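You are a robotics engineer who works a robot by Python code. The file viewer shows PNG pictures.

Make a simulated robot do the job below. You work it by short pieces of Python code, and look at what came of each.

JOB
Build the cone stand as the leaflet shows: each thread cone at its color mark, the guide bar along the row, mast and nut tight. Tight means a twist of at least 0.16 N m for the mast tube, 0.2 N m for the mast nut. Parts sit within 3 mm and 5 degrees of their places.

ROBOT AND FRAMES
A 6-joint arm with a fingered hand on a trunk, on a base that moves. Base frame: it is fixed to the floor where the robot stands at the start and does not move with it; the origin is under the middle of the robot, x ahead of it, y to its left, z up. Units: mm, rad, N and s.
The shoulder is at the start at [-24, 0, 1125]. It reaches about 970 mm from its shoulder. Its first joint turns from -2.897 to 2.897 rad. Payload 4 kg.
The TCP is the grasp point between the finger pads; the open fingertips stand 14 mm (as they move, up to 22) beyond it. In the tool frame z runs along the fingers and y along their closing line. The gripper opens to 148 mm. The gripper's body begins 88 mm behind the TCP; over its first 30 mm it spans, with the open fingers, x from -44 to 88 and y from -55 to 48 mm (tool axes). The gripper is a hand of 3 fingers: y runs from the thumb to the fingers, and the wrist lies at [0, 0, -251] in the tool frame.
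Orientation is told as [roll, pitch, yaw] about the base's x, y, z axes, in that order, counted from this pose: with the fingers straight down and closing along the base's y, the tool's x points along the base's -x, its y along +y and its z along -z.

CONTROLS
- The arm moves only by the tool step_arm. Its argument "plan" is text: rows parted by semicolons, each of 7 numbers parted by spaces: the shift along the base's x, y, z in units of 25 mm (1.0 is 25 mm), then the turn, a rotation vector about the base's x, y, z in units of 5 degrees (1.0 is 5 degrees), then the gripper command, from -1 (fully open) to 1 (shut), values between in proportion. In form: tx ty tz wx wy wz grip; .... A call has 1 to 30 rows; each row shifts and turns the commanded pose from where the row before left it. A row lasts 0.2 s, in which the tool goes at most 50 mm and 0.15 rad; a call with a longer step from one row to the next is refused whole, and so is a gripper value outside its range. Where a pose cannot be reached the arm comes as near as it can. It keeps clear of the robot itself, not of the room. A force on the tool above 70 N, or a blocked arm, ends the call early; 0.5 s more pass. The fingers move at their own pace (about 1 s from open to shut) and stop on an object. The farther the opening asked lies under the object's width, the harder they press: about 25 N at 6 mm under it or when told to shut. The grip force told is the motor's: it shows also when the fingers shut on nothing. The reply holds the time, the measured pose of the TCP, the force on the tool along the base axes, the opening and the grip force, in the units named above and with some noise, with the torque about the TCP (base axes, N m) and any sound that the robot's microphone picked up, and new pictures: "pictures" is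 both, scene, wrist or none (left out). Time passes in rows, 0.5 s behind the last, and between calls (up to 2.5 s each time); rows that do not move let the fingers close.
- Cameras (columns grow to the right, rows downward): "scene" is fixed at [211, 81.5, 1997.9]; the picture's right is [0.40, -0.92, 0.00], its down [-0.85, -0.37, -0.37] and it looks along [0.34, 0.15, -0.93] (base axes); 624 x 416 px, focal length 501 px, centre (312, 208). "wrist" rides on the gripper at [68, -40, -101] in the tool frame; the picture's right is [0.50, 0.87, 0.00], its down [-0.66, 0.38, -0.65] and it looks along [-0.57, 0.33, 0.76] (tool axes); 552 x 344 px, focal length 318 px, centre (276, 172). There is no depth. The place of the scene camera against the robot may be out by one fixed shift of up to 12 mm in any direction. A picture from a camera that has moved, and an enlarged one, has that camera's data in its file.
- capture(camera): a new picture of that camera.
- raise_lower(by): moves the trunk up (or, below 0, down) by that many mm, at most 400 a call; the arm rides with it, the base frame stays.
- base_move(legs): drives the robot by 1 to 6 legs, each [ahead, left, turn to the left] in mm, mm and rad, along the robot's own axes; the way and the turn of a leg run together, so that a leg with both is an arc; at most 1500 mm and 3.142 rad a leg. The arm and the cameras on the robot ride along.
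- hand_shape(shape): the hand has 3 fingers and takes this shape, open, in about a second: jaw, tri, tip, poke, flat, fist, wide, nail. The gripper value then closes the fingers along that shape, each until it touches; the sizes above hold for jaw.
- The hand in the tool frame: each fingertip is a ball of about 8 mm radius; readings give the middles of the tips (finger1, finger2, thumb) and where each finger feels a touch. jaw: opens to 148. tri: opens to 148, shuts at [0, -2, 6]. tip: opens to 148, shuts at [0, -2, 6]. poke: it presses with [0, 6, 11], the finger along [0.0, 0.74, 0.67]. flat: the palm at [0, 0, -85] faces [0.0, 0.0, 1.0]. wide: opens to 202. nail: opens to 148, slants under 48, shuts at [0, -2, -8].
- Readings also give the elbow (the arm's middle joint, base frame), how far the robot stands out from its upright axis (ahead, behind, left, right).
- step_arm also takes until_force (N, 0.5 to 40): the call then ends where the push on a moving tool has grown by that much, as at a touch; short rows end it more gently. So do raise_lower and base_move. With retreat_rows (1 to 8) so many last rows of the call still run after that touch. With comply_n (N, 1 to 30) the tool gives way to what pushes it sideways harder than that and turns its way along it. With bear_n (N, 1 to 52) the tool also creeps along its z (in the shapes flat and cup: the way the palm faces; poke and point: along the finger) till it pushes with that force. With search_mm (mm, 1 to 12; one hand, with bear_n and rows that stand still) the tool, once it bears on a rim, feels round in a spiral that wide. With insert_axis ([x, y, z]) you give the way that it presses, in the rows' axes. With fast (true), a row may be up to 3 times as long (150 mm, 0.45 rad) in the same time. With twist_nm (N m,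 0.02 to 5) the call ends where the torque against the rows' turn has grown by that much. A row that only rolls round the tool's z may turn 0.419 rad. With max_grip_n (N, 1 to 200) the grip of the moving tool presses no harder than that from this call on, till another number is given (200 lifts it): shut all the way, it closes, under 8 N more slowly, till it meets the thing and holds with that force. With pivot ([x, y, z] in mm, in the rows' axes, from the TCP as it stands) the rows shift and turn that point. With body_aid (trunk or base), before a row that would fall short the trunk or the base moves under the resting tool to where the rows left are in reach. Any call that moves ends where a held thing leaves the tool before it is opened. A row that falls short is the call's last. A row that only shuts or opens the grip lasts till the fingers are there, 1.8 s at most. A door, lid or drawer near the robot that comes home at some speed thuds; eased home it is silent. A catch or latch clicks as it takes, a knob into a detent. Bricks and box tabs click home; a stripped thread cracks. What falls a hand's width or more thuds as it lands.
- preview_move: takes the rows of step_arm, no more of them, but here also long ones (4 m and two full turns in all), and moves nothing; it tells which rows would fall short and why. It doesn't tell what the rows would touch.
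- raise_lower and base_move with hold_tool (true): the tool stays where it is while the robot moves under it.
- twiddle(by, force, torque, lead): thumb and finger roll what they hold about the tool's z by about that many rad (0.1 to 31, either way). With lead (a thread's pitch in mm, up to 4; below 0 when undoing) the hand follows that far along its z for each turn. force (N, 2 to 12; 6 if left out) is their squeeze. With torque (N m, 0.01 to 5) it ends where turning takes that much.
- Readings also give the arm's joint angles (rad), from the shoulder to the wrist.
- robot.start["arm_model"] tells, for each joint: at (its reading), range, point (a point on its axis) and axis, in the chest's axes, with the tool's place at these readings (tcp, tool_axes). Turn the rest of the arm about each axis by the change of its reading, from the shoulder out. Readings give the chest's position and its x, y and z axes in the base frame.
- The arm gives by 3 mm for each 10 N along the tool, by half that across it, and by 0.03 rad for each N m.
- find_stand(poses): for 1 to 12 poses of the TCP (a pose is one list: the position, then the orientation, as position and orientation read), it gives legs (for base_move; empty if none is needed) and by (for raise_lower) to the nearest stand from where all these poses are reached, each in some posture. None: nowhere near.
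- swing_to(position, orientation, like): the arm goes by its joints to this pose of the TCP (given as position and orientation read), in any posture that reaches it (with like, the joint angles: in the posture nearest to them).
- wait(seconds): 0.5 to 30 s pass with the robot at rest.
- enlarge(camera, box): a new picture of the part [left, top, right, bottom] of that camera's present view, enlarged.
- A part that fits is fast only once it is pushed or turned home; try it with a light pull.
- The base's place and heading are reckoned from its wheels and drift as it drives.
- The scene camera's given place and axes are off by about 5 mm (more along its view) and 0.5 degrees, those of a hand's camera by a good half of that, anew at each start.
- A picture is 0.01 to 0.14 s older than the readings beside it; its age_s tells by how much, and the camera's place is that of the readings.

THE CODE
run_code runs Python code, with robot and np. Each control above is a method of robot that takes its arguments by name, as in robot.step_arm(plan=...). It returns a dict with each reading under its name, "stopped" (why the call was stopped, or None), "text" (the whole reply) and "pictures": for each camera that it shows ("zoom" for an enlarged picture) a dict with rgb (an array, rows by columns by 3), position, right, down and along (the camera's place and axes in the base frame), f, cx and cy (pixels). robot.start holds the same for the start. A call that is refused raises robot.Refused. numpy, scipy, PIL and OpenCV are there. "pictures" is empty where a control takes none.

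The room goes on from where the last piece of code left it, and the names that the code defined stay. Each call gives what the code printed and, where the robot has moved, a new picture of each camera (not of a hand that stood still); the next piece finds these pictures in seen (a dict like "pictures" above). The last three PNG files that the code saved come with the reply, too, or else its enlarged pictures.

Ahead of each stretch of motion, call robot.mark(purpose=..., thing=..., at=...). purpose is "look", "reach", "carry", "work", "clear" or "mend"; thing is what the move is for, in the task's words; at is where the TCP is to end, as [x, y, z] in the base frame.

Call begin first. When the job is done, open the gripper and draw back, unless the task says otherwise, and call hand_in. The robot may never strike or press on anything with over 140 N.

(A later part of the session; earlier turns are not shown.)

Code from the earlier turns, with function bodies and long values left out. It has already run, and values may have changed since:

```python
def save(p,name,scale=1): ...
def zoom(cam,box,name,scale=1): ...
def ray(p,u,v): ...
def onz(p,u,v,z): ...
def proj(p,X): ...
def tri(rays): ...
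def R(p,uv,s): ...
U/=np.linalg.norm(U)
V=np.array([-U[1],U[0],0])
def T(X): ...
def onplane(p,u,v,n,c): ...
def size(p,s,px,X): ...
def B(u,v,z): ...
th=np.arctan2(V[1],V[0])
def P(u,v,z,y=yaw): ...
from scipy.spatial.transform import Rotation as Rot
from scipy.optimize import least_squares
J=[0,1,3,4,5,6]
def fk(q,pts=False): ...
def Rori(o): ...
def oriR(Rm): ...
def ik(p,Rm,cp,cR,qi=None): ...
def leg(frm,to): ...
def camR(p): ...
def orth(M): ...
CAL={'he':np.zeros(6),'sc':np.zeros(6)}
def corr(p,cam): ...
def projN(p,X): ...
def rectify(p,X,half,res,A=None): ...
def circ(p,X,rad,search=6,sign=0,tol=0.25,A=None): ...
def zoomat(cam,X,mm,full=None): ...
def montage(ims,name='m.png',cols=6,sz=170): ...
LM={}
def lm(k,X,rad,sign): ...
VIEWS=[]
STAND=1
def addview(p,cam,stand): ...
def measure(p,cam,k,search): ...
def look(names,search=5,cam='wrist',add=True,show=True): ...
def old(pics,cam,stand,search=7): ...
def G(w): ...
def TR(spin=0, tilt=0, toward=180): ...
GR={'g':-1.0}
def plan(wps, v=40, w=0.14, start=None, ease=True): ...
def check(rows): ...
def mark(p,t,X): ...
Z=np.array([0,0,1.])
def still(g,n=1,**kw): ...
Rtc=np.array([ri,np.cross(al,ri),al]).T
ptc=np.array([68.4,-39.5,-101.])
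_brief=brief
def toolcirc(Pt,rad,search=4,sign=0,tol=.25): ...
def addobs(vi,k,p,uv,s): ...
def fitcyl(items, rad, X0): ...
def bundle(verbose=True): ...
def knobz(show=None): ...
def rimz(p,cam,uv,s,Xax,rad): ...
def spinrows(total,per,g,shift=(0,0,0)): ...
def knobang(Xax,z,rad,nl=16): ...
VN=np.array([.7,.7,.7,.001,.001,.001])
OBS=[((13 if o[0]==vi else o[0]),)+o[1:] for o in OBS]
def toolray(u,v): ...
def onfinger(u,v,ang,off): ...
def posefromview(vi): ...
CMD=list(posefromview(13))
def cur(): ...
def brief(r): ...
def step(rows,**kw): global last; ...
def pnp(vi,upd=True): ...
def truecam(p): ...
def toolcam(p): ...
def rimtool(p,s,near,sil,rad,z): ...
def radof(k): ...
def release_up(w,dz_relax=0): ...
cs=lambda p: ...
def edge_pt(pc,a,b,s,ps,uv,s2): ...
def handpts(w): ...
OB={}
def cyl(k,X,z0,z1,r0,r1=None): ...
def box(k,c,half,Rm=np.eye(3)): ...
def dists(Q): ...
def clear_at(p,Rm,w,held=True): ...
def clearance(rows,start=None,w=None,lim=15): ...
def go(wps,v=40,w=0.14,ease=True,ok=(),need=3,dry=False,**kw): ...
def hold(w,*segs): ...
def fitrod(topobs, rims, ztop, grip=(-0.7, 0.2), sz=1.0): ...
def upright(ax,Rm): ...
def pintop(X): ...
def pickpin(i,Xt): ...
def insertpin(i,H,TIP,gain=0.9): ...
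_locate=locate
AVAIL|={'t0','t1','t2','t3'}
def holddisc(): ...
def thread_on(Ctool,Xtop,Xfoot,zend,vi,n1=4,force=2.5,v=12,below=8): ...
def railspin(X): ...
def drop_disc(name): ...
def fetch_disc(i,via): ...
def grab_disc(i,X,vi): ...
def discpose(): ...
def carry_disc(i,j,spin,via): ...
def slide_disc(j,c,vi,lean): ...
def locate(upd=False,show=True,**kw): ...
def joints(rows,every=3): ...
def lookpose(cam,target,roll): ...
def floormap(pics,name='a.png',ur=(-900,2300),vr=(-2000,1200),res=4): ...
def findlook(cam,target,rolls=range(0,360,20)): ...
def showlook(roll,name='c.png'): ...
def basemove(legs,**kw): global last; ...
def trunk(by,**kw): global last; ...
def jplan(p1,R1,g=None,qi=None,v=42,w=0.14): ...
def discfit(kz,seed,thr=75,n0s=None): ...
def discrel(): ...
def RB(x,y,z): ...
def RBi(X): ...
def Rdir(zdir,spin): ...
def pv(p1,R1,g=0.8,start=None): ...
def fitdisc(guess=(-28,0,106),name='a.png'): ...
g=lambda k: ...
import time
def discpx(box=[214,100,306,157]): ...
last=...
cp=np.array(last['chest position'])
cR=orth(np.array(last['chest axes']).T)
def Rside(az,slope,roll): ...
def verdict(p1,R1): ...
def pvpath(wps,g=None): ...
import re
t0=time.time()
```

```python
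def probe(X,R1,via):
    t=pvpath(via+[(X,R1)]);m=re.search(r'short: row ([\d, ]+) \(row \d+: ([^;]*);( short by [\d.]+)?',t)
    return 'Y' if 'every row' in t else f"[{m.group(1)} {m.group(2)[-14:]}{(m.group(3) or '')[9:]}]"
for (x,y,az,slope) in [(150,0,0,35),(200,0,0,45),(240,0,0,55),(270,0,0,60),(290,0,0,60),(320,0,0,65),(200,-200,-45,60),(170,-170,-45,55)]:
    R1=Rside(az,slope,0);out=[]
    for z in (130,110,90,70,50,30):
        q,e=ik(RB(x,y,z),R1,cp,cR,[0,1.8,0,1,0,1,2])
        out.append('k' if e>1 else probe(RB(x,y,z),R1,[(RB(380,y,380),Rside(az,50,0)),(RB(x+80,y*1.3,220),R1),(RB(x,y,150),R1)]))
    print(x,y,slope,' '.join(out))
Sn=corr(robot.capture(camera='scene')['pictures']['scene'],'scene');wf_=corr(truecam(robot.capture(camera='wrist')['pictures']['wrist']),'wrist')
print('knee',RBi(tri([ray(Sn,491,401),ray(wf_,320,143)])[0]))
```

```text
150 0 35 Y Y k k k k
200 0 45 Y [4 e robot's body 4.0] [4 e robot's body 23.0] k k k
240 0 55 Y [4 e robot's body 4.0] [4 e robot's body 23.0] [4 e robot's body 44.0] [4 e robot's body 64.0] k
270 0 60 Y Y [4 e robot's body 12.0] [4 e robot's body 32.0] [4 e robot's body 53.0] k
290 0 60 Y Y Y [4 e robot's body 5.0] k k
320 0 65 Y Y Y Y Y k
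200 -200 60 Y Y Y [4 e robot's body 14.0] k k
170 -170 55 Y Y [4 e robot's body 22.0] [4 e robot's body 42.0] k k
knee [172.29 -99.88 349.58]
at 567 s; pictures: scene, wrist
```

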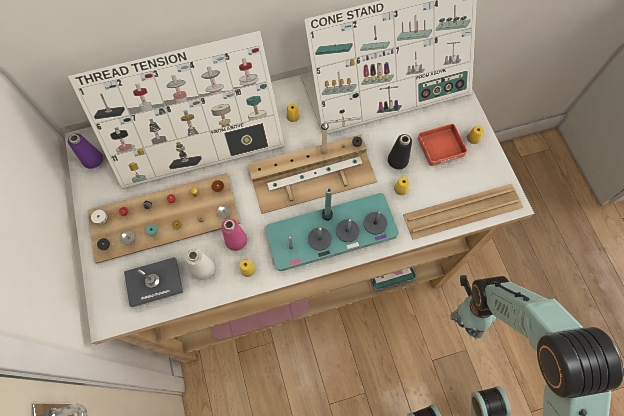

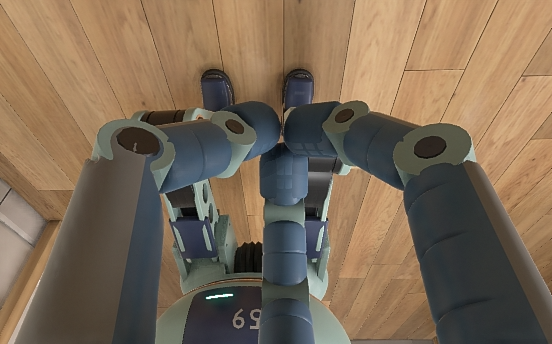

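```python
OD=np.zeros(3);C0=B(235,620,0)
def Rod(): return Rot.from_rotvec([0,0,OD[2]]).as_matrix()
def o2w(X): return Rod()@(np.array(X,float)-C0)+C0+[OD[0],OD[1],0]
def w2o(X): return Rod().T@(np.array(X,float)-C0-[OD[0],OD[1],0])+C0
def fmt(rows): return '; '.join(' '.join('%.4f'%a for a in np.r_[Rod().T@row[:3],Rod().T@row[3:6],row[6]]) for row in rows)
def camcur():
    w_=robot.capture(camera='wrist')['pictures']['wrist'];Rm=orth(camR(w_))@Rtc.T
    return o2w(np.array(w_['position'])-Rm@ptc),Rod()@Rm
def measured(r):
    p,Rm=camcur();return (p+o2w(r['position'])-B(0.8,0.5,-0.6))/2,Rm
def brief(r):
    q=dict(r);q['position']=measured(r)[0];_brief(q);print('   cmd',T(CMD[0]))
def addview(p,cam,stand):
    w=cam=='wrist';VIEWS.append({'cam':cam,'pos':o2w(p['position']) if w else np.array(p['position'],float),'R':(Rod() if w else np.eye(3))@orth(camR(p)),'stand':stand});return len(VIEWS)-1
def check(rows): return robot.preview_move(plan=fmt(rows))['text'].split('\n')[0]
def step(rows,**kw):
    global last
    rows=[[float(a) for a in row] for row in rows]
    r=robot.step_arm(plan=fmt(rows),**kw);last=r;GR['g']=rows[-1][6];A=np.array(rows)
    if r['stopped'] or 'bear_n' in kw or 'comply_n' in kw:
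        pm,Rm=measured(r)
        if 'commanded pose is now the measured' in (r['stopped'] or '') or 'search_mm' in kw or 'comply_n' in kw: CMD[:]=[pm,Rm]
        else:
            dp=A[:,:3].sum(0)*25
            if r['stopped'] and np.abs(A[:,:3]).sum()>1e-6:
                path=CMD[0]+np.vstack([np.zeros(3),np.cumsum(A[:,:3],0)*25]);ss=np.linspace(0,len(A),len(A)*50+1);pp=np.stack([np.interp(ss,np.arange(len(A)+1),path[:,k]) for k in range(3)],1);CMD[0]=pp[np.linalg.norm(pp-pm,axis=1).argmin()]
            else: CMD[0]=CMD[0]+dp
            if 'bear_n' in kw: ax=Rm[:,2];CMD[0]=CMD[0]+ax*((pm-CMD[0])@ax)
            if np.abs(A[:,3:6]).sum()>0: CMD[1]=Rm
    else:
        for row in rows:
            CMD[0]=CMD[0]+np.array(row[:3])*25;CMD[1]=Rot.from_rotvec(np.radians(np.array(row[3:6])*5)).as_matrix()@CMD[1]
    brief(r);return r
def basepose():
    b=last['robot x, y, heading'];X=o2w([b[0],b[1],0]);return np.array([X[0],X[1],b[2]+OD[2]])
def RB(x,y,z):
    b=basepose();c,s=np.cos(b[2]),np.sin(b[2]);return np.array([b[0]+c*x-s*y,b[1]+s*x+c*y,z])
def RBi(X):
    b=basepose();c,s=np.cos(b[2]),np.sin(b[2]);d=np.array(X)[:2]-b[:2];return np.array([c*d[0]+s*d[1],-s*d[0]+c*d[1],X[2]])
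def chest(): return o2w(last['chest position']),Rod()@orth(np.array(last['chest axes']).T)
def basemove(legs,**kw):
    global last
    r=robot.base_move(legs=legs,**kw);last=r;CMD[:]=measured(r);brief(r)
    b=basepose();print('robot',T(np.array([b[0],b[1],0]))[:2],np.degrees(b[2]-th).round(1),r['stands out']);return r
def walkto(u,v,hd=0):
    X=B(u,v,0);return basemove([leg(basepose(),[X[0],X[1],th+np.radians(hd)])])
def trunk(by,**kw):
    global last
    r=robot.raise_lower(by=by,**kw);last=r;CMD[:]=measured(r);brief(r);print(r['stands out'],r['trunk travel left (down, up)'],r['joint angles']);return r
def jplan(p1,R1,g=None,qi=None):
    cp,cR=chest();p,Rm=cur()
    qa,_=ik(p,Rm,cp,cR,last['joint angles']);qb,e=ik(p1,R1,cp,cR,qa if qi is None else qi);print('target q',qb[J],round(e,2))
    wps=[]
    for t in np.linspace(0,1,9)[1:]:
        a,b=fk(qa+(qb-qa)*t);wps.append((cR@a+cp,cR@orth(b),None if g is None else GR['g']+(g-GR['g'])*t))
    wps[-1]=(p1,R1,g);return wps
def mark(p,t,X): robot.mark(purpose=p,thing=t,at=[float(a) for a in w2o(X)])
def pv(p1,R1,g=None):
    p,Rm=cur();return check([list((p1-p)/25)+list(np.degrees(Rot.from_matrix(R1@Rm.T).as_rotvec())/5)+[GR['g'] if g is None else g]])
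def pvpath(wps,g=None):
    p,Rm=cur();rows=[]
    for p1,R1 in wps:
        rows.append(list((p1-p)/25)+list(np.degrees(Rot.from_matrix(R1@Rm.T).as_rotvec())/5)+[GR['g'] if g is None else g]);p,Rm=p1,R1
    return check(rows)
# which rolls and azimuths are allowed with a 130 mm rod?
for az in (0,10):
  for roll in (-60,-30,0,30,60):
    out=[]
    for slope in (24,28,32):
        R1=Rside(az,slope,roll);tgt=RB(-20,-7,105);s=''
        for d in (140,125,110):
            X=tgt-R1[:,2]*d;q,e=ik(X,R1,cp,cR,[0,1.8,0,1,0,1,2])
            s+='k' if e>1 else probe(X,R1,[(RB(380,0,380),Rside(az,50,roll)),(RB(300,20,300),R1),(tgt-R1[:,2]*230+20*Z,R1)])[0]
        out.append(s)
    print(az,roll,out,'camera',RBi(X+R1@ptc).round(0),q[J])
```

```text
0 -60 ['[[[', '[[[', '[[['] camera [180.  62. 183.] [ 0.03  1.81  1.24 -0.02  0.86  1.04]
0 -30 ['[[[', '[[[', '[[['] camera [195.  33. 159.] [ 0.03  1.81  1.24 -0.02  0.86  1.56]
0 0 ['YY[', 'YY[', '[[['] camera [201.  -7. 150.] [ 0.03  1.81  1.24 -0.02  0.86  2.09]
0 30 ['[[[', '[[[', '[[['] camera [195. -46. 159.] [ 0.03  1.81  1.24 -0.02  0.86  2.61]
0 60 ['kkk', 'kkk', 'kkk'] camera [180. -75. 183.] [0.07 1.8  1.25 0.03 0.85 3.  ]
10 -60 ['[[[', '[[[', '[[['] camera [165.  95. 183.] [-0.1   1.81  1.24 -0.1   0.86  1.09]
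10 -30 ['[[[', '[[[', '[[['] camera [185.  69. 159.] [-0.1   1.81  1.24 -0.1   0.86  1.61]
10 0 ['YY[', '[[[', '[[['] camera [197.  32. 150.] [-0.1   1.81  1.24 -0.1   0.86  2.14]
10 30 ['[[[', '[[[', '[[['] camera [199.  -8. 159.] [-0.1   1.81  1.24 -0.1   0.86  2.66]
10 60 ['kkk', 'kkk', 'kkk'] camera [189. -40. 183.] [-0.04  1.81  1.24 -0.03  0.86  3.  ]
at 567 s; pictures: scene, wrist
```

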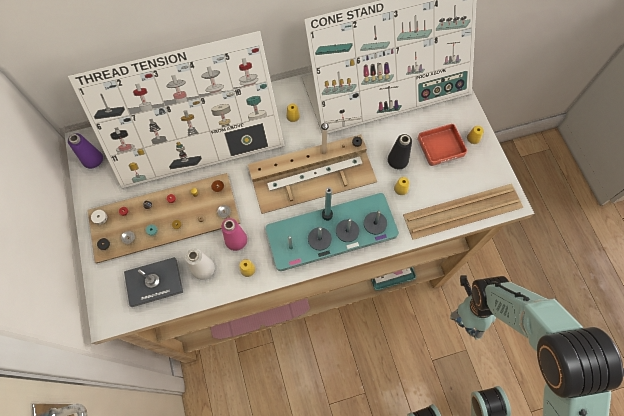

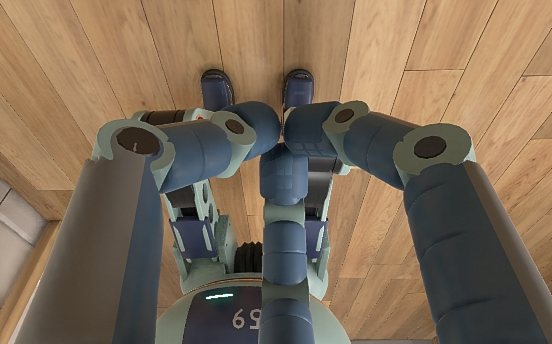

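```python
mark('mend','upper mast, borrowed to reach disc 4',LM['um']-22*Z)
trunk(275)
wp=jplan(RB(400,35,1090),TR(0),G(40),qi=[0,0,0,1.9,0,1,-1]);go(wp,need=20)
walkto(300,165)
```

```text
t 571.1 uvz [550.97 299.17 851.49] ori [   4.18   -6.93 -180.43] F [-1.47 -0.2   0.  ] M [0.0, 0.0, -0.02] w 16.2 ff 0.0 j7 1.99  
   cmd [550.97 299.17 851.49]
[515.0, 280.0, 345.0, 260.0] [-275.0, 42.0] [0.11, 0.545, 0.0, 1.997, -0.003, 0.607, 1.99]
target q [-0.08  0.06  1.9  -0.01  1.04 -0.96] 0.0
24 rows; near: {}
t 576.5 uvz [ 469.69  311.01 1090.59] ori [-0.11 -0.17 -0.35] F [ 0.32  0.38 -1.1 ] M [0.014, 0.001, 0.0] w 39.1 ff 0.1 j7 -0.956  
   > joints allow a turn about the tool's z of: [3.84, -1.92]
   cmd [ 470.71  310.48 1090.  ]
t 578.8 uvz [ 267.73  568.66 1090.13] ori [-0.29 -0.06 -0.81] F [ 0.15 -0.13  0.4 ] M [-0.042, -0.004, -0.02] w 39.1 ff 0.1 j7 -0.955  
   cmd [ 267.08  568.55 1089.56]
robot [299.91 167.21] -0.7 [471.0, 279.0, 347.0, 260.0]
at 579 s; pictures: scene, wrist
```

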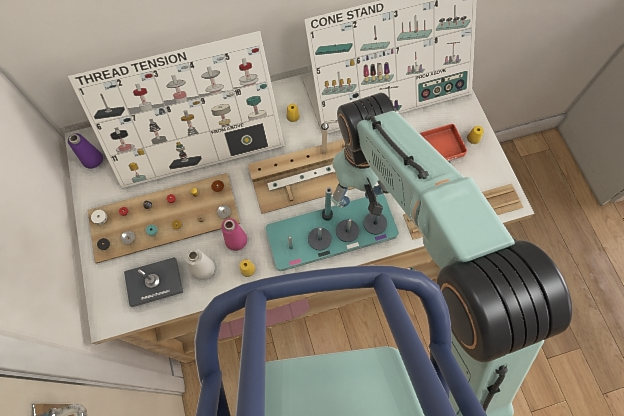

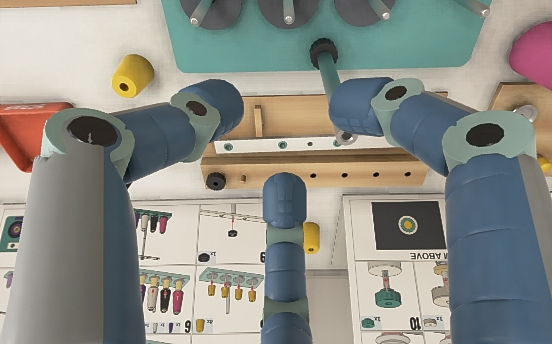

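```python
def solveOD(full,obs):
    # obs: (landmark, normalised picture point)
    Xs=np.array([LM[k] for k,n in obs]);on=np.array([n for k,n in obs]);Rg=orth(camR(full));pg=np.array(full['position'])
    def f(x):
        Zr=Rot.from_rotvec([0,0,x[2]]).as_matrix();c=CAL['he']+x[3:];R_=Zr@Rg;pc=Zr@(pg-C0)+C0+[x[0],x[1],0]+R_@c[:3]
        q=(Xs-pc)@(R_@Rot.from_rotvec(c[3:]).as_matrix());return np.r_[((q[:,:2]/q[:,2:]-on)*q[:,2:]/0.2).ravel(),x[3:]/VN]
    s=least_squares(f,np.r_[OD,np.zeros(6)],loss='soft_l1',x_scale=np.r_[1,1,.002,VN]);OD[:]=s.x[:3]
    v={'R':Rod()@Rg,'pos':o2w(pg),'nz':s.x[3:],'cam':'wrist','stand':STAND};VIEWS.append(v);CMD[:]=posefromview(len(VIEWS)-1)
    b=basepose();print('OD',T(np.r_[OD[:2],0])[:2],np.degrees(OD[2]).round(2),'res',np.linalg.norm(s.fun[:-6].reshape(-1,2),axis=1).max().round(2)*.2,'tcp',T(CMD[0]),'robot',T(np.r_[b[:2],0])[:2],np.degrees(b[2]-th).round(1))
def reloc(px=None,search=4):
    full=robot.capture(camera='wrist')['pictures']['wrist']
    if px: solveOD(full,[(k,np.array([(u-full['cx'])/full['f'],(v-full['cy'])/full['f']])) for k,(u,v) in px.items()])
    n0=len(OBS);vi=_locate(upd=False,show=True,search=search,maxn=10,maxd=560);ob=[(o[1],o[2]) for o in OBS[n0:]]
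    if len(ob)>=3: solveOD(full,ob)
AVAIL-= {'d0','d1','d2','d3'};STAND=2
reloc({'y1':(123,88),'b4':(226,146),'b3':(283,145),'bc':(310,144),'t3':(194,21),'t2':(289,20),'t1':(386,16),'nut':(216,183)})
```

```text
OD [-6.95 -0.29] 0.44 res 3.298 tcp [ 264.39  566.38 1090.85] robot [296.46 167.43] -0.2
view 38 ['t3', 't0', 'y1', 'b3', 'bc', 'b2', 'b4', 'y3']
pnp [ 267.53  565.38 1090.71] minus cmd [ 3.14 -1.01 -0.14] rot [-0.04  0.11  0.15] res [1.51, 0.48, 0.04, 0.18, 0.22, 0.22, 0.06, 0.33]
OD [-3.98 -1.42] 0.61 res 1.4640000000000002 tcp [ 267.4   565.29 1090.72] robot [300.77 166.51] -0.1
at 579 s; pictures: m.png
```

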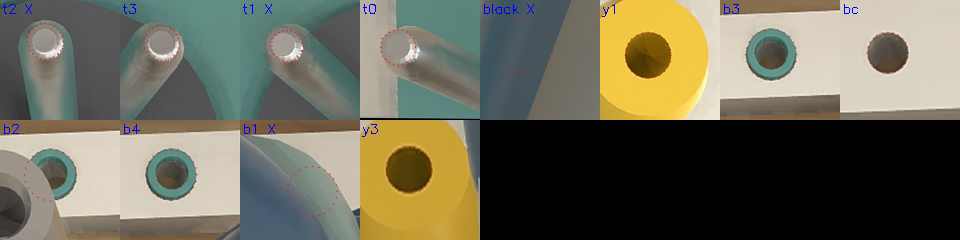

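```python
AVAIL-={'t0','t1','t2','t3'};reloc()
def see(X,rad,search=2,sign=0,tol=.25):
    Xc,r_,e,dbg=circ(corr(truecam(zoomat('wrist',X,rad*1.5+search+1,truecam(robot.capture(camera='wrist')['pictures']['wrist']))),'wrist'),X,rad,search,sign,tol);return Xc,r_,e,dbg
for i in range(4):
    Xc,r_,e,dbg=see(LM[f'h{i}']+71.7*Z,2.45,2.5);print(i,T(Xc-LM[f'h{i}']),round(r_,2),round(e,3));LM[f't{i}']=Xc
X=LM['um']
go([(B(266,700,1085),),(X+48*Z,TR(0),G(36)),(X+22*Z,None,None,15)])
vi=locate()
k1=zoom('wrist',[215,25,360,150],'a.png',2)
```

```text
view 40 ['y1', 'b3', 'bc', 'b2', 'b4', 'y3']
pnp [ 267.2   566.01 1091.42] minus cmd [-0.21  0.72  0.7 ] rot [-0.17  0.05 -0.11] res [0.02, 0.07, 0.05, 0.07, 0.01, 0.04]
OD [-4.51 -0.17] 0.47 res 0.074 tcp [ 266.78  566.08 1091.42] robot [299.1  167.58] -0.2
0 [-1.76  1.33 71.7 ] 2.18 0.026
1 [ 0.18  1.23 71.7 ] 2.3 0.045
2 [ 0.52  1.8  71.7 ] 2.25 0.054
3 [ 0.03  1.43 71.7 ] 2.2 0.043
9 rows; near: {}
t 581.3 uvz [ 260.75  780.12 1029.88] ori [-0.23 -0.17 -0.81] F [-0.18 -0.37 -0.3 ] M [0.021, 0.009, -0.01] w 35.5 ff 0.2 j7 -0.981  
   > joints allow a turn about the tool's z of: [4.014, -1.92]
   cmd [ 263.71  779.73 1030.94]
view 42 ['y3']
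too few marks
pnp [ 262.73  779.62 1030.8 ] minus cmd [-0.98 -0.12 -0.14] rot [ 0.11 -0.19 -0.21] res [0.01]
at 581 s; pictures: scene, wrist, m.png, a.png
```

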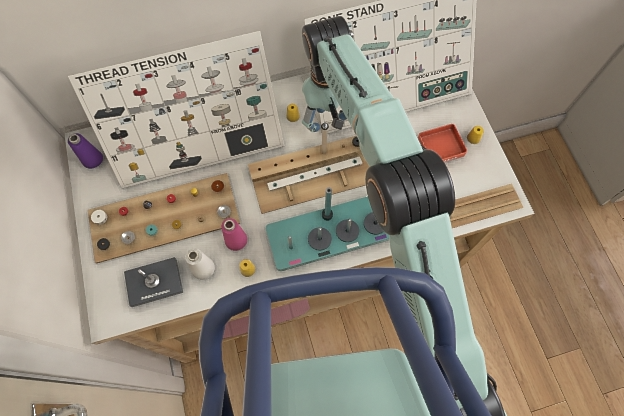

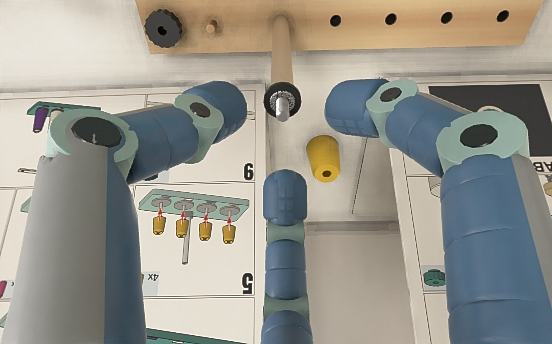

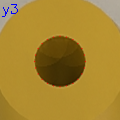

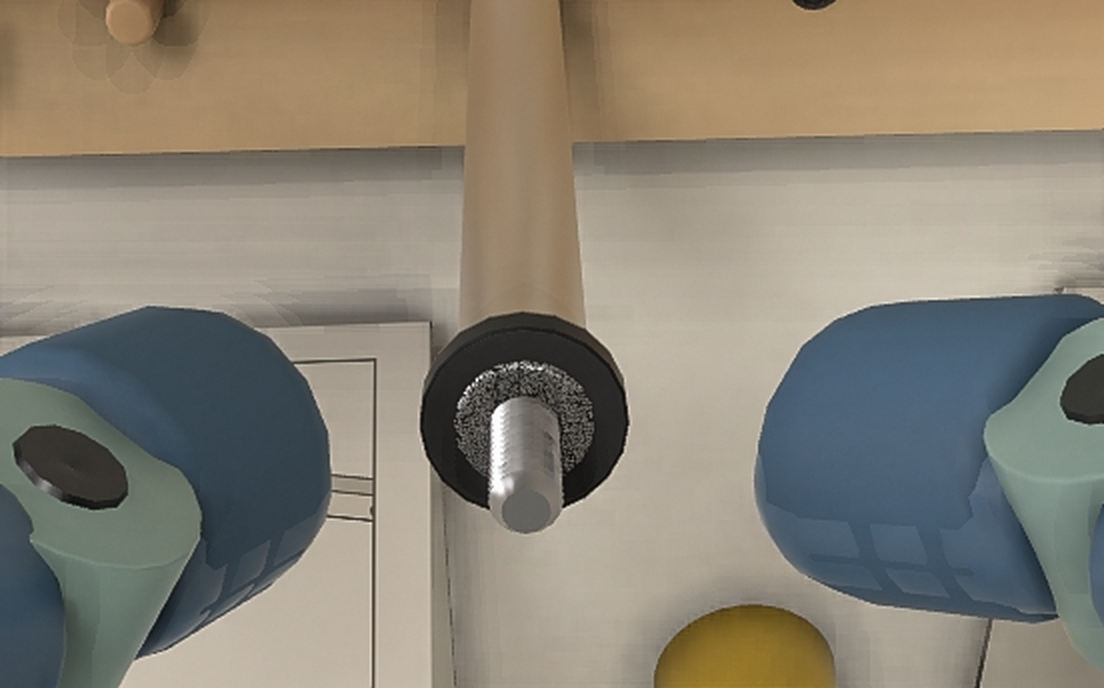

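```python
import inspect
print(last['text'])
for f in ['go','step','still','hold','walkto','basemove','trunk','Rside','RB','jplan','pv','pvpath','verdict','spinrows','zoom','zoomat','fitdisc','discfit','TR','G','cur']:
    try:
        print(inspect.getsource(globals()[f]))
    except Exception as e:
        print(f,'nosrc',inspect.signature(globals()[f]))
print(list(OB.keys()))
print(cur())
```

```text
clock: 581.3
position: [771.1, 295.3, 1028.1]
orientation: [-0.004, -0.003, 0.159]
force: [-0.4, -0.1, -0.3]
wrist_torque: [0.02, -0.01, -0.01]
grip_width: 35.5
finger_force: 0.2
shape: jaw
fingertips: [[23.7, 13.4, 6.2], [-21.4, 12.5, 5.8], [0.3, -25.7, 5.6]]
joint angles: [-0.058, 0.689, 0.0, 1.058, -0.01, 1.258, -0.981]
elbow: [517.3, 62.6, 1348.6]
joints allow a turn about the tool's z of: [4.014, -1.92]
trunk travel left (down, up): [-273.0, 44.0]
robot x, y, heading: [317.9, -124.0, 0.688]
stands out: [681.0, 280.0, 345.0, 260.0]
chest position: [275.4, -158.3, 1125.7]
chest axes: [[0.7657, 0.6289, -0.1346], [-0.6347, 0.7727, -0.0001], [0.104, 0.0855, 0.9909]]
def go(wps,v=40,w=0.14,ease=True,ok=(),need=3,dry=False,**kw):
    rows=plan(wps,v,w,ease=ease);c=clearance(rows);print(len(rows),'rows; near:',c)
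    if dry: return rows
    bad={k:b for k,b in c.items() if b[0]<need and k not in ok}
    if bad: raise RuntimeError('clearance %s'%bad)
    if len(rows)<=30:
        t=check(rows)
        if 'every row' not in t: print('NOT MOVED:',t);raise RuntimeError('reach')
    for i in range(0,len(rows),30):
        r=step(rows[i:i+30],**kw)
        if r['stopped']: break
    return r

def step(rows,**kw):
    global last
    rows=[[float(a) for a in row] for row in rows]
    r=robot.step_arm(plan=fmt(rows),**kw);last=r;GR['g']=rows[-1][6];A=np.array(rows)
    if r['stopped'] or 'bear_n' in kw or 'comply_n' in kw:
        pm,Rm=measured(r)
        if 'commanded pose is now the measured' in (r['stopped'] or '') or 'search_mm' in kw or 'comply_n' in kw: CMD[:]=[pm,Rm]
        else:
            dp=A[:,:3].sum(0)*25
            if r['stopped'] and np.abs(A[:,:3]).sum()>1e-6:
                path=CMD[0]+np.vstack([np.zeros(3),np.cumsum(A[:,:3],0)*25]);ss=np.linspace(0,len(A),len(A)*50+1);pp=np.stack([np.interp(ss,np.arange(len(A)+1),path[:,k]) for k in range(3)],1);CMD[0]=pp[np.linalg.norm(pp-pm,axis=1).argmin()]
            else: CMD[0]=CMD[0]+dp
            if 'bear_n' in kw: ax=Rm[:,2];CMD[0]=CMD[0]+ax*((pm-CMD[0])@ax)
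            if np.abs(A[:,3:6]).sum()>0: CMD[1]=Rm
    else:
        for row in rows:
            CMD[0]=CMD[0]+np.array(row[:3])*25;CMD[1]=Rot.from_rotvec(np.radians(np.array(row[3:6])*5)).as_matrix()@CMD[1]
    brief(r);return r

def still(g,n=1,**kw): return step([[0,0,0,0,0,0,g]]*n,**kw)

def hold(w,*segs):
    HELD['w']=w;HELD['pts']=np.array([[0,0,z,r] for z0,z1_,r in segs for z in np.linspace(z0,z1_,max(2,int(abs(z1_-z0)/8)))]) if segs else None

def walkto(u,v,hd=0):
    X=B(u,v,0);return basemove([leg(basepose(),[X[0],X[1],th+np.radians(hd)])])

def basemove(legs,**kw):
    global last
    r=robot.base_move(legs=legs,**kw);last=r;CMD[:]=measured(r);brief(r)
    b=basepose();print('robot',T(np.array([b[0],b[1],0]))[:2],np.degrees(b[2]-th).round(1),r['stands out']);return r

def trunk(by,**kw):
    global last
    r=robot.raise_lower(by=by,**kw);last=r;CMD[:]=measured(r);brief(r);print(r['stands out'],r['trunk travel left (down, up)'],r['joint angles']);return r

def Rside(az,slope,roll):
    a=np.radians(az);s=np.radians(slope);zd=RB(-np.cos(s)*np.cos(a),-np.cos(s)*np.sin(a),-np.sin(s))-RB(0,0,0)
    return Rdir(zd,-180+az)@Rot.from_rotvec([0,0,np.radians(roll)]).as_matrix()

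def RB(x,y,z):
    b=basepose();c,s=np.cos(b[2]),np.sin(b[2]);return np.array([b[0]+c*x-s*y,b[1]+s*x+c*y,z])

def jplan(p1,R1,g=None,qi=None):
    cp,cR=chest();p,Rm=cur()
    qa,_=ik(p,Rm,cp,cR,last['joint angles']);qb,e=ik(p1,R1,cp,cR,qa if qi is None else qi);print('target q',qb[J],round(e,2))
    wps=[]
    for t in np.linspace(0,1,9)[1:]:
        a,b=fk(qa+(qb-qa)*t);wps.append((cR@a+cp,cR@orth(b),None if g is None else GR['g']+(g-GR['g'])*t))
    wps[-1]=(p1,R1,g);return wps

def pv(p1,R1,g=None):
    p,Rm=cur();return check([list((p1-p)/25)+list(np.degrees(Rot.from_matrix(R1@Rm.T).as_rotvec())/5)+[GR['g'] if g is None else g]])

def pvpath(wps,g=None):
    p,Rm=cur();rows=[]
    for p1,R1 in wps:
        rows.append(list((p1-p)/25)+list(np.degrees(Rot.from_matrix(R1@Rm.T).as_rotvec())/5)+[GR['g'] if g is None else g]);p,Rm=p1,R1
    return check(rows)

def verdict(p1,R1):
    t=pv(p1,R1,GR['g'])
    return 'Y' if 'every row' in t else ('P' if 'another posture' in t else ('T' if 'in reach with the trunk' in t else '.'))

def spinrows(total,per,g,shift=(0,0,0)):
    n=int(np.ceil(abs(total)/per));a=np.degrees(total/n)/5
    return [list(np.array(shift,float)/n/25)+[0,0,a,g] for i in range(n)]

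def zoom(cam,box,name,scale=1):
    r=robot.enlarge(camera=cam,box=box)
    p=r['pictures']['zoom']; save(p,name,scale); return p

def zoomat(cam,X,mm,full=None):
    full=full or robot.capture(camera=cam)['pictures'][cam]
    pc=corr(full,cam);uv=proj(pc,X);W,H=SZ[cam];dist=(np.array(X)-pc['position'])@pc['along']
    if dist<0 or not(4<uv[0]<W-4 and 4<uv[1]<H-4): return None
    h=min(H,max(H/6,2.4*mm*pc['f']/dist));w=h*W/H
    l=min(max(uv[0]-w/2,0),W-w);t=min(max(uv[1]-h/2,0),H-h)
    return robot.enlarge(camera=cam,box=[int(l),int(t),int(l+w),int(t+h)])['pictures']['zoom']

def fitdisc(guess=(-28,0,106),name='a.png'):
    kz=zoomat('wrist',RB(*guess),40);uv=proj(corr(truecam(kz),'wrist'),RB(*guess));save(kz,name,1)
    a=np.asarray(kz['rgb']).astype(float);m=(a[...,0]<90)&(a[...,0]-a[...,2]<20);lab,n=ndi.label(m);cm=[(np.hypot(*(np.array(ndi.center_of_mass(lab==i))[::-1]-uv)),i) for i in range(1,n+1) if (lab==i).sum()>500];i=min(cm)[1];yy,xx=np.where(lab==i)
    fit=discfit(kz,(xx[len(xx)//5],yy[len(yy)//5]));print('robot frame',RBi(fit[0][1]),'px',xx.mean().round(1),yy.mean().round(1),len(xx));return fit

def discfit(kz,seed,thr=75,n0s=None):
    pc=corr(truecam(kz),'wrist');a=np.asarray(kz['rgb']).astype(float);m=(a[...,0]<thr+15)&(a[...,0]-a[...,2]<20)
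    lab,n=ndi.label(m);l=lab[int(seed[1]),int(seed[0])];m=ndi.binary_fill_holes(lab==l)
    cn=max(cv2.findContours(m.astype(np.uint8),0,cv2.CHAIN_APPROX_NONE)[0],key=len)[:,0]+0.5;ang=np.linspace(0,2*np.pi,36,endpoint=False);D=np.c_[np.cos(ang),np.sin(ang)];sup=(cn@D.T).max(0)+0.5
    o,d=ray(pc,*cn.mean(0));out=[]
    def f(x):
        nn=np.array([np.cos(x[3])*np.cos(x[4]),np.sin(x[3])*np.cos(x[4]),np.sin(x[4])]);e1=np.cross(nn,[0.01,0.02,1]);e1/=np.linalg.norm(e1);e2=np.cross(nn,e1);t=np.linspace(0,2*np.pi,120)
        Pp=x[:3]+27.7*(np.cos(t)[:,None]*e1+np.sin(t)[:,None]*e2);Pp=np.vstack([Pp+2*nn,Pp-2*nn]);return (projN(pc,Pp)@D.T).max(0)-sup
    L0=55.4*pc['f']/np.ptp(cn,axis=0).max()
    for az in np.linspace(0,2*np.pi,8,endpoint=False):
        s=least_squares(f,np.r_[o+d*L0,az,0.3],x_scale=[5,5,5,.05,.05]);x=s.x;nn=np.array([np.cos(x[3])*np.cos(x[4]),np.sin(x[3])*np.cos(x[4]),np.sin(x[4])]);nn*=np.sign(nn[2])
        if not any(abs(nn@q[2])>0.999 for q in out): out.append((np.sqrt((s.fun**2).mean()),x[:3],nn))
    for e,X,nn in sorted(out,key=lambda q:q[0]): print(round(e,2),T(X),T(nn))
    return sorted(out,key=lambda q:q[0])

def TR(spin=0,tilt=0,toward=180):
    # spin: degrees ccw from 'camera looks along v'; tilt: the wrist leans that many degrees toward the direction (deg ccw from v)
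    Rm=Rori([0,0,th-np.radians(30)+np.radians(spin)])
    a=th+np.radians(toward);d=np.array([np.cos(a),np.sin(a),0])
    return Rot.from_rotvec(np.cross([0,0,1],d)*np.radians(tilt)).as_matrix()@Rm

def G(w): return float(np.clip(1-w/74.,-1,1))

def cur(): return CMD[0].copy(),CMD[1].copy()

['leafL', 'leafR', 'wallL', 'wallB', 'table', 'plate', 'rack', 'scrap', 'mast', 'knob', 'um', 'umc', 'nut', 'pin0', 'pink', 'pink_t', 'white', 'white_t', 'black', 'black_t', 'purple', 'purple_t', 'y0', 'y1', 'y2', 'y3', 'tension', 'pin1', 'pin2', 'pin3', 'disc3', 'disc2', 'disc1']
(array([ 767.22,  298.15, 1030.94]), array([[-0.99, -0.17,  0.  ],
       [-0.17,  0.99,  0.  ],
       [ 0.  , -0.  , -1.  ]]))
at 581 s; pictures: none, as the robot has not moved
```

```python
SAVED_OB={k:OB.pop(k) for k in ['um','umc']}
p,Rm=cur();print(T(p))
tgt=p.copy();tgt[2]=987.5
mark('mend','upper mast (borrowed as a rod to free the fallen disc)',tgt)
r=go([(tgt,Rm,G(36))],v=15,until_force=5)
r=still(1,max_grip_n=25)
print(r['text'])
k=robot.capture(camera='wrist')['pictures']['wrist'];save(k,'a.png',2)
```

```text
[ 263.71  779.73 1030.94]
4 rows; near: {}
t 584.0 uvz [261.5  779.9  988.49] ori [-0.23 -0.17 -0.81] F [-0.28  0.76 -0.9 ] M [-0.008, 0.006, 0.01] w 35.5 ff 0.1 j7 -0.981  
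   > joints allow a turn about the tool's z of: [4.014, -1.92]
   cmd [263.71 779.73 987.5 ]
t 585.5 uvz [261.53 779.92 988.18] ori [-0.23 -0.17 -0.81] F [ 0.36 -0.82  0.  ] M [-0.058, 0.009, 0.01] w 6.7 ff 17.4 j7 -0.981  
   > mean force: [-0.14, 0.12, 0.13]
   > touch: [[6.0, 1.9, 6.1], [-4.3, 1.7, 5.7], [0.9, -6.1, 6.2]]
   > joints allow a turn about the tool's z of: [4.014, -1.92]
   cmd [263.71 779.73 987.5 ]
clock: 585.5
position: [770.5, 294.7, 988.4]
orientation: [-0.004, -0.003, 0.159]
force: [-0.4, -0.8, 0.0]
mean force: [-0.14, 0.12, 0.13]
wrist_torque: [-0.03, 0.05, 0.01]
grip_width: 6.7
finger_force: 17.4
shape: jaw
fingertips: [[10.3, 6.1, 6.2], [-7.8, 5.1, 7.1], [-0.1, -12.6, 6.5]]
touch: [[6.0, 1.9, 6.1], [-4.3, 1.7, 5.7], [0.9, -6.1, 6.2]]
joint angles: [-0.058, 0.724, 0.0, 1.115, -0.012, 1.164, -0.981]
elbow: [525.5, 72.3, 1337.9]
joints allow a turn about the tool's z of: [4.014, -1.92]
trunk travel left (down, up): [-273.0, 44.0]
robot x, y, heading: [317.9, -124.0, 0.688]
stands out: [669.0, 279.0, 345.0, 260.0]
chest position: [275.6, -158.2, 1125.6]
chest axes: [[0.7657, 0.6289, -0.1348], [-0.6347, 0.7727, 0.0], [0.1041, 0.0855, 0.9909]]
at 586 s; pictures: scene, wrist, a.png
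```

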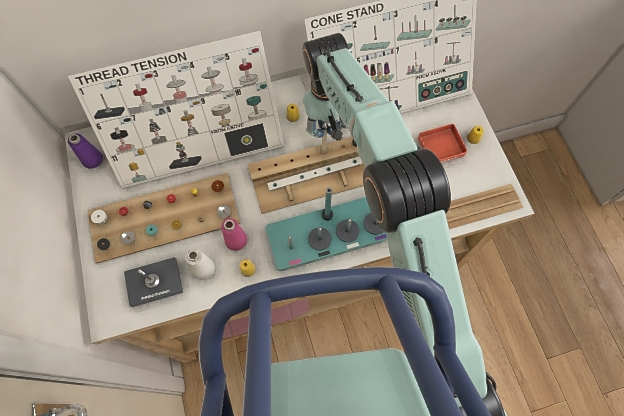

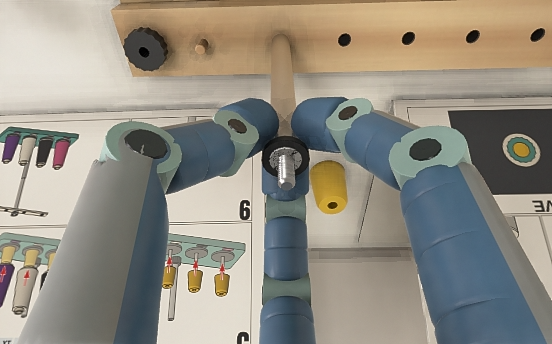

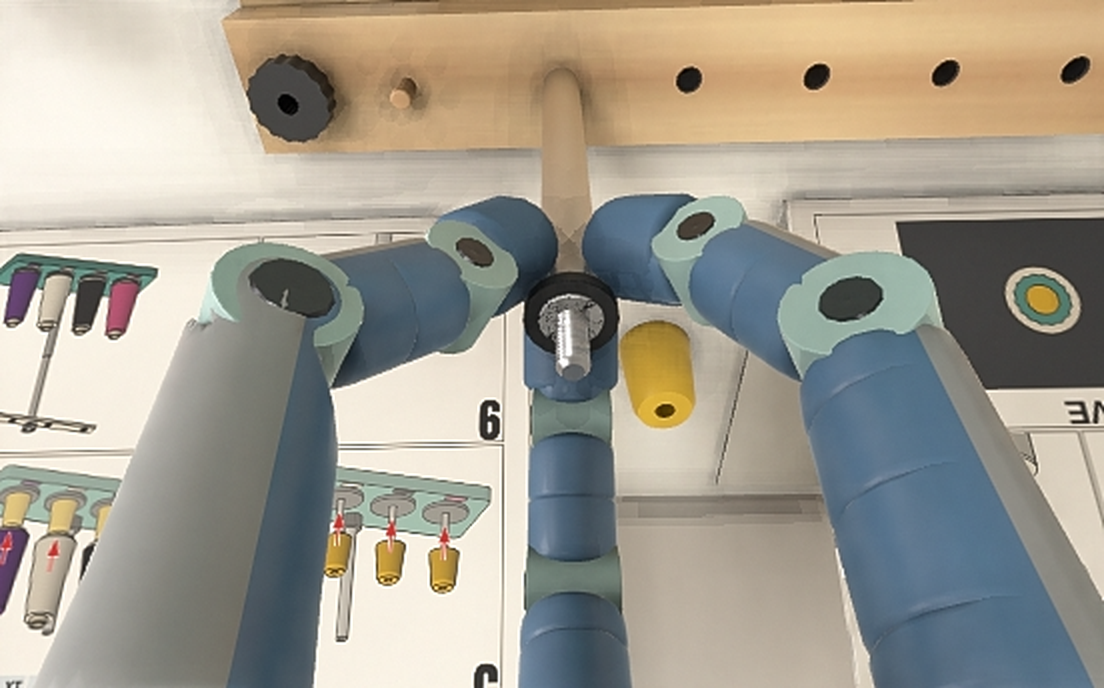

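```python
p,Rm=cur();UM_GRIP=(p.copy(),Rm.copy(),T(np.array(last['position'])))
tgt=p+np.array([0,0,45.])
mark('mend','upper mast (borrowed as a rod to free the fallen disc)',tgt)
r=step([[0,0,a/25,0,0,0,1] for a in [3,5,7,9,9,8,4]],until_force=8)
print(r['text'])
k1=zoom('wrist',[230,10,340,80],'a.png',1)
k2=robot.capture(camera='scene')['pictures']['scene']
k3=zoom('scene',[280,90,384,160],'b.png',1)
```

```text
t 587.8 uvz [ 262.28  781.11 1033.11] ori [-0.23 -0.17 -0.81] F [-0.86  0.07 -0.6 ] M [0.005, 0.022, 0.02] w 7.1 ff 17.5 j7 -0.983  
   > touch: [[6.1, 1.7, 6.6], [-3.4, 1.7, 6.6], [0.7, -7.2, 5.7]]
   > joints allow a turn about the tool's z of: [4.014, -1.92]
   cmd [ 263.71  779.73 1032.5 ]
clock: 587.8
position: [771.5, 295.7, 1032.3]
orientation: [-0.004, -0.003, 0.159]
force: [-0.5, 0.7, -0.6]
wrist_torque: [0.02, 0.01, 0.02]
grip_width: 7.1
finger_force: 17.5
shape: jaw
fingertips: [[9.1, 6.1, 6.1], [-7.8, 5.1, 7.1], [-0.1, -12.6, 6.5]]
touch: [[6.1, 1.7, 6.6], [-3.4, 1.7, 6.6], [0.7, -7.2, 5.7]]
joint angles: [-0.058, 0.693, 0.0, 1.044, -0.01, 1.269, -0.983]
elbow: [518.2, 65.2, 1345.8]
joints allow a turn about the tool's z of: [4.014, -1.92]
trunk travel left (down, up): [-273.0, 44.0]
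robot x, y, heading: [317.9, -124.0, 0.688]
stands out: [671.0, 280.0, 345.0, 260.0]
chest position: [275.5, -158.3, 1125.7]
chest axes: [[0.7657, 0.6289, -0.1347], [-0.6347, 0.7727, 0.0], [0.1041, 0.0855, 0.9909]]
at 588 s; pictures: scene, wrist, a.png, b.png
```

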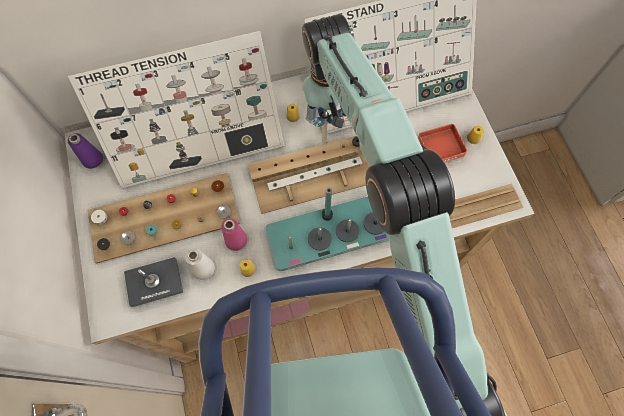

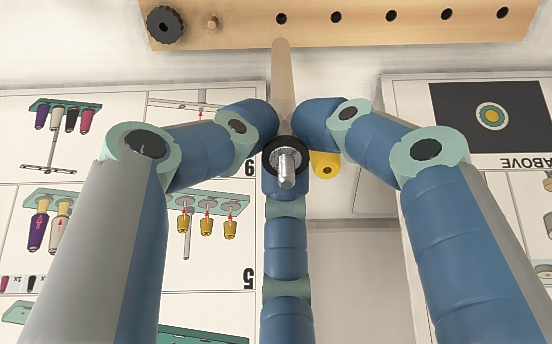

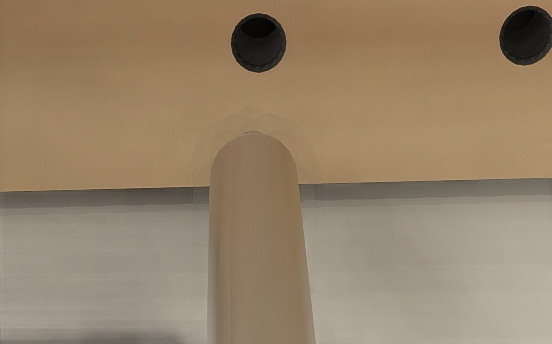

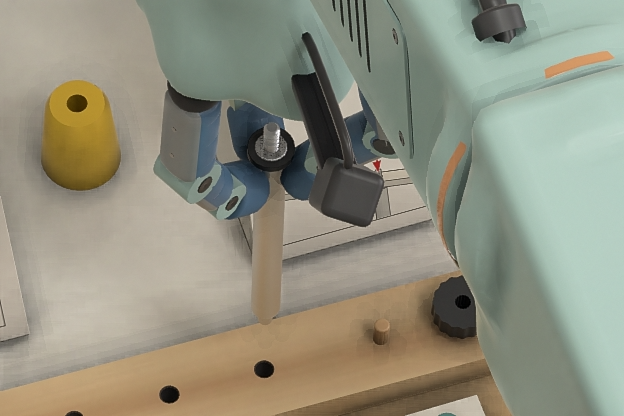

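```python
k1=zoom('wrist',[236,12,328,70],'a.png',2)
k3=zoom('scene',[300,120,348,152],'b.png',1)
r=robot.wait(seconds=1);last=r;print(r['force'],r.get('mean force'),r['wrist_torque'])
```

```text
[-0.7, 0.3, -1.2] [0.05, -0.23, -0.46] [0.02, -0.03, 0.01]
at 589 s; pictures: scene, wrist, a.png, b.png
```

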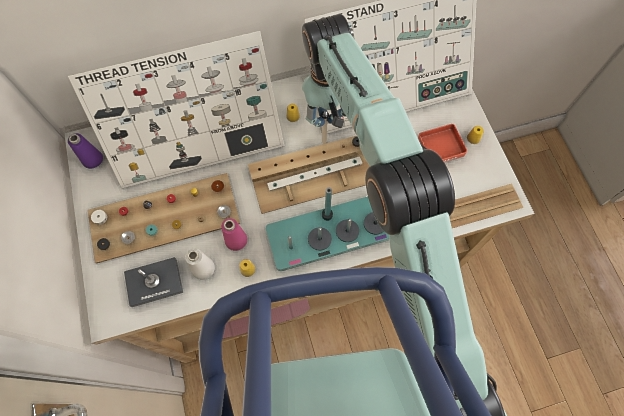

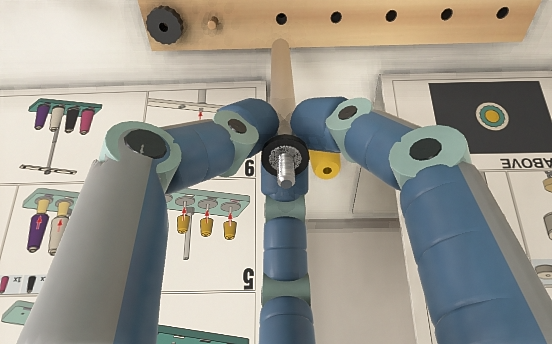

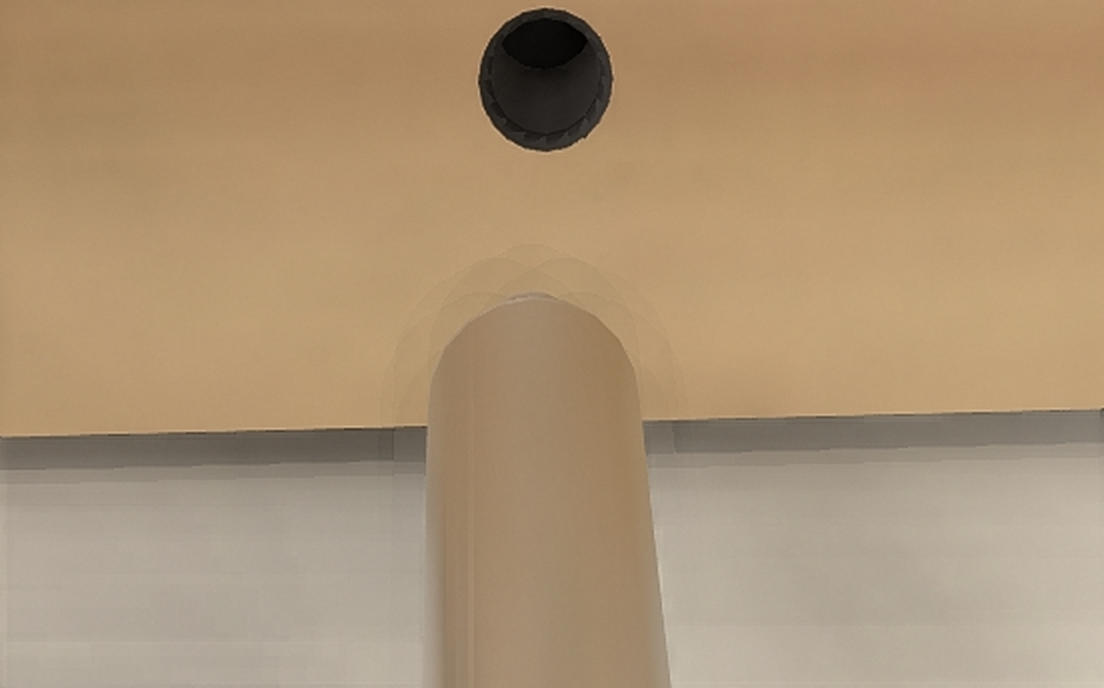

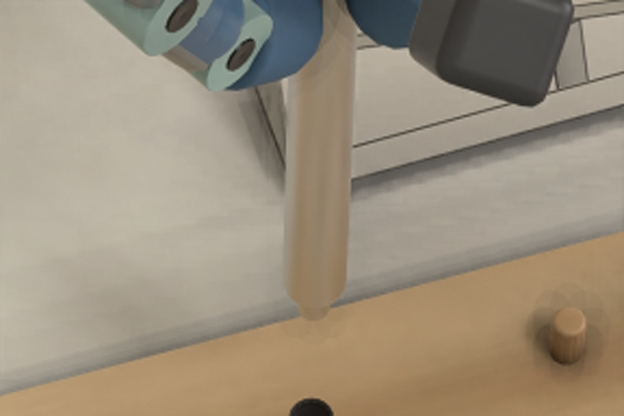

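```python
def rodfit(p,s,near,sil,L=114.0,grip=(0.6,-0.4),rad=6.0):
    pc=toolcam(p)
    def f(x):
        g=np.array([x[0],x[1],6.0]);C=np.array([x[2],x[3],0]);ax=np.array([x[2]-x[0],x[3]-x[1],0]);ax[2]=np.sqrt((x[4]-6)**2-ax@ax);C=g+ax;ax/=np.linalg.norm(ax)
        X=onplane(pc,near[0]/s,near[1]/s,ax,ax@C);r=[(np.linalg.norm(X-C)-rad)/0.15]
        for uv in sil:
            o,d=R(pc,uv,s);n=np.cross(d,ax);n/=np.linalg.norm(n);r.append((abs((C-o)@n)-rad)/0.1)
        return np.r_[r,(x[:2]-grip)/0.7,(x[4]-L)/0.7]
    s_=least_squares(f,[0,0,0,0,L]);x=s_.x;g=np.array([x[0],x[1],6.0]);ax=np.array([x[2]-x[0],x[3]-x[1],0]);ax[2]=np.sqrt((x[4]-6)**2-ax@ax);C=g+ax;ax/=np.linalg.norm(ax)
    print('grip',g,'shoulder',C,'tilt',np.degrees(ax[:2]),'res',s_.fun.round(1));return C,ax
C,ax=rodfit(k1,2,(532,297),[(428,420),(641,420),(423,680),(668,680)])
# scene: silhouettes and spigot
p,Rm=cur();pc=corr(k3,'scene')
for L_ in [0,8,9,10,12]:
    Cc=p+Rm@(C+ax*L_);t=np.linspace(0,2*np.pi,60);rr=6 if L_==0 else 2.9
    P_=projN(pc,Cc+rr*(np.cos(t)[:,None]*U+np.sin(t)[:,None]*V));print(L_,P_[:,0].min().round(1),P_[:,0].max().round(1),P_[:,1].max().round(1))
    pw=toolcam(k1);P_=projN(pw,C+ax*L_+rr*np.c_[np.cos(t),np.sin(t),0*t]);print('   wrist',(2*P_[:,1].min()).round(1))
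hold(8,(-22,-4,9),(0,114,6),(114,124,3))
print(T(RB(430,0,1150)))
wps=[(B(275,770,1110),TR(-20),1),(B(300,690,1175),TR(-75),1),(B(299,600,1165),TR(-130),1),(B(299,597,1160),TR(-180),1)]
rows=go(wps,dry=True);print(check(rows))
save(k3,'a.png',1)
```

```text
grip [ 0.25 -0.57  6.  ] shoulder [ -1.1   -0.5  114.27] tilt [-0.71  0.04] res [ 0.3 -0.7 -0.7 -0.6 -0.8 -0.5 -0.2  0.4]
0 287.6 351.5 317.8
   wrist 298.1
8 303.6 334.2 323.7
   wrist 308.7
9 303.5 334.1 326.2
   wrist 303.0
10 303.4 334.0 328.8
   wrist 297.4
12 303.3 333.8 333.8
   wrist 286.3
[ 298.58  594.59 1150.  ]
24 rows; near: {}
every row is in reach
at 589 s; pictures: scene, wrist, a.png
```

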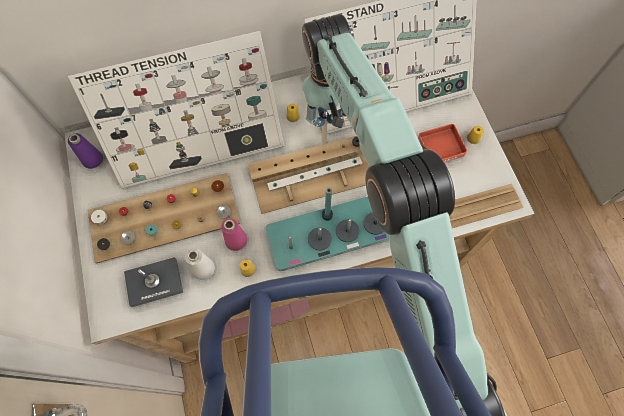

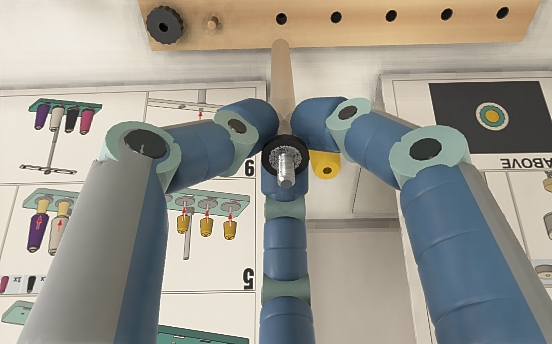

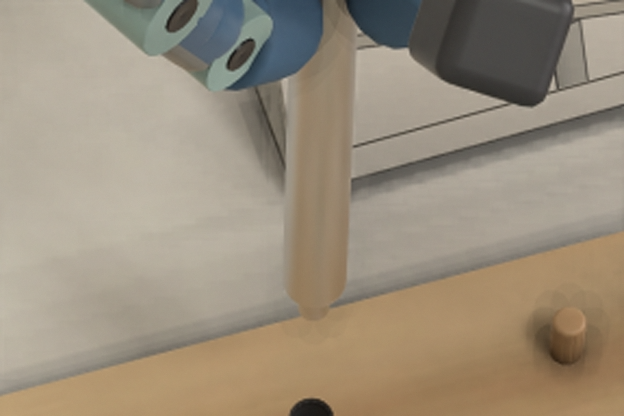

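```python
hold(8,(-22,-4,9),(0,114,6),(114,125,3))
wps=[(B(274,765,1080),TR(-35),1),(B(297,680,1105),TR(-110),1),(B(299,600,1105),TR(-180),1)]
mark('mend','upper mast (borrowed as a rod to free the fallen disc)',wps[-1][0])
r=go(wps,v=30)
print(r['joint angles'],r['elbow'])
```

```text
24 rows; near: {}
t 594.1 uvz [ 297.06  600.9  1104.75] ori [   0.11   -0.11 -180.61] F [-0.37  0.96 -0.4 ] M [-0.019, -0.023, 0.02] w 7.9 ff 18.0 j7 2.094  
   > touch: [[5.8, 2.5, 6.6], [-4.4, 2.8, 4.7], [1.7, -8.1, 4.7]]
   > joints allow a turn about the tool's z of: [0.873, -5.061]
   cmd [ 299.  600. 1105.]
[0.002, 0.131, 0.0, 1.763, 0.0, 1.115, 2.094] [402.5, -54.4, 1475.0]
at 594 s; pictures: scene, wrist
```

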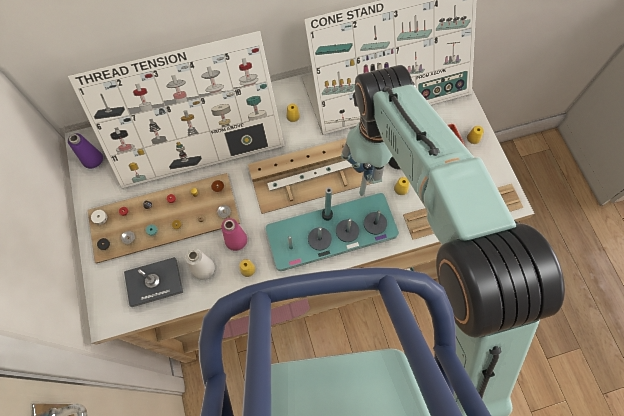

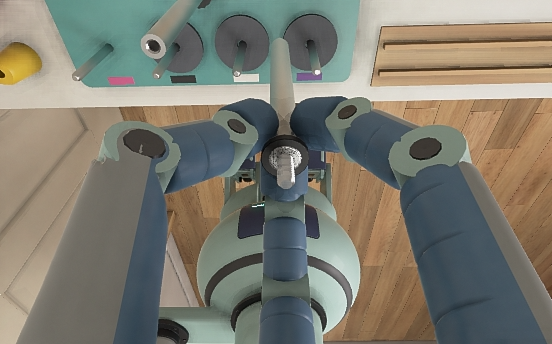

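```python
mark('mend','fallen grey disc (step back and crouch to reach it)',B(299,345,1105))
r=walkto(299,-90)
print(T(cur()[0]),RBi(cur()[0]))
```

```text
t 596.5 uvz [ 298.57  349.78 1103.78] ori [  -0.06    0.17 -180.84] F [-0.09  0.21 -0.2 ] M [0.024, -0.033, 0.01] w 7.8 ff 17.9 j7 2.094  
   > touch: [[6.0, 2.2, 6.2], [-3.6, 1.7, 6.1], [1.1, -6.8, 5.1]]
   cmd [ 298.57  349.78 1103.78]
robot [298.14 -86.63] -0.4 [545.0, 279.0, 345.0, 260.0]
[ 298.57  349.78 1103.78] [ 436.41    2.45 1103.78]
at 596 s; pictures: scene, wrist
```

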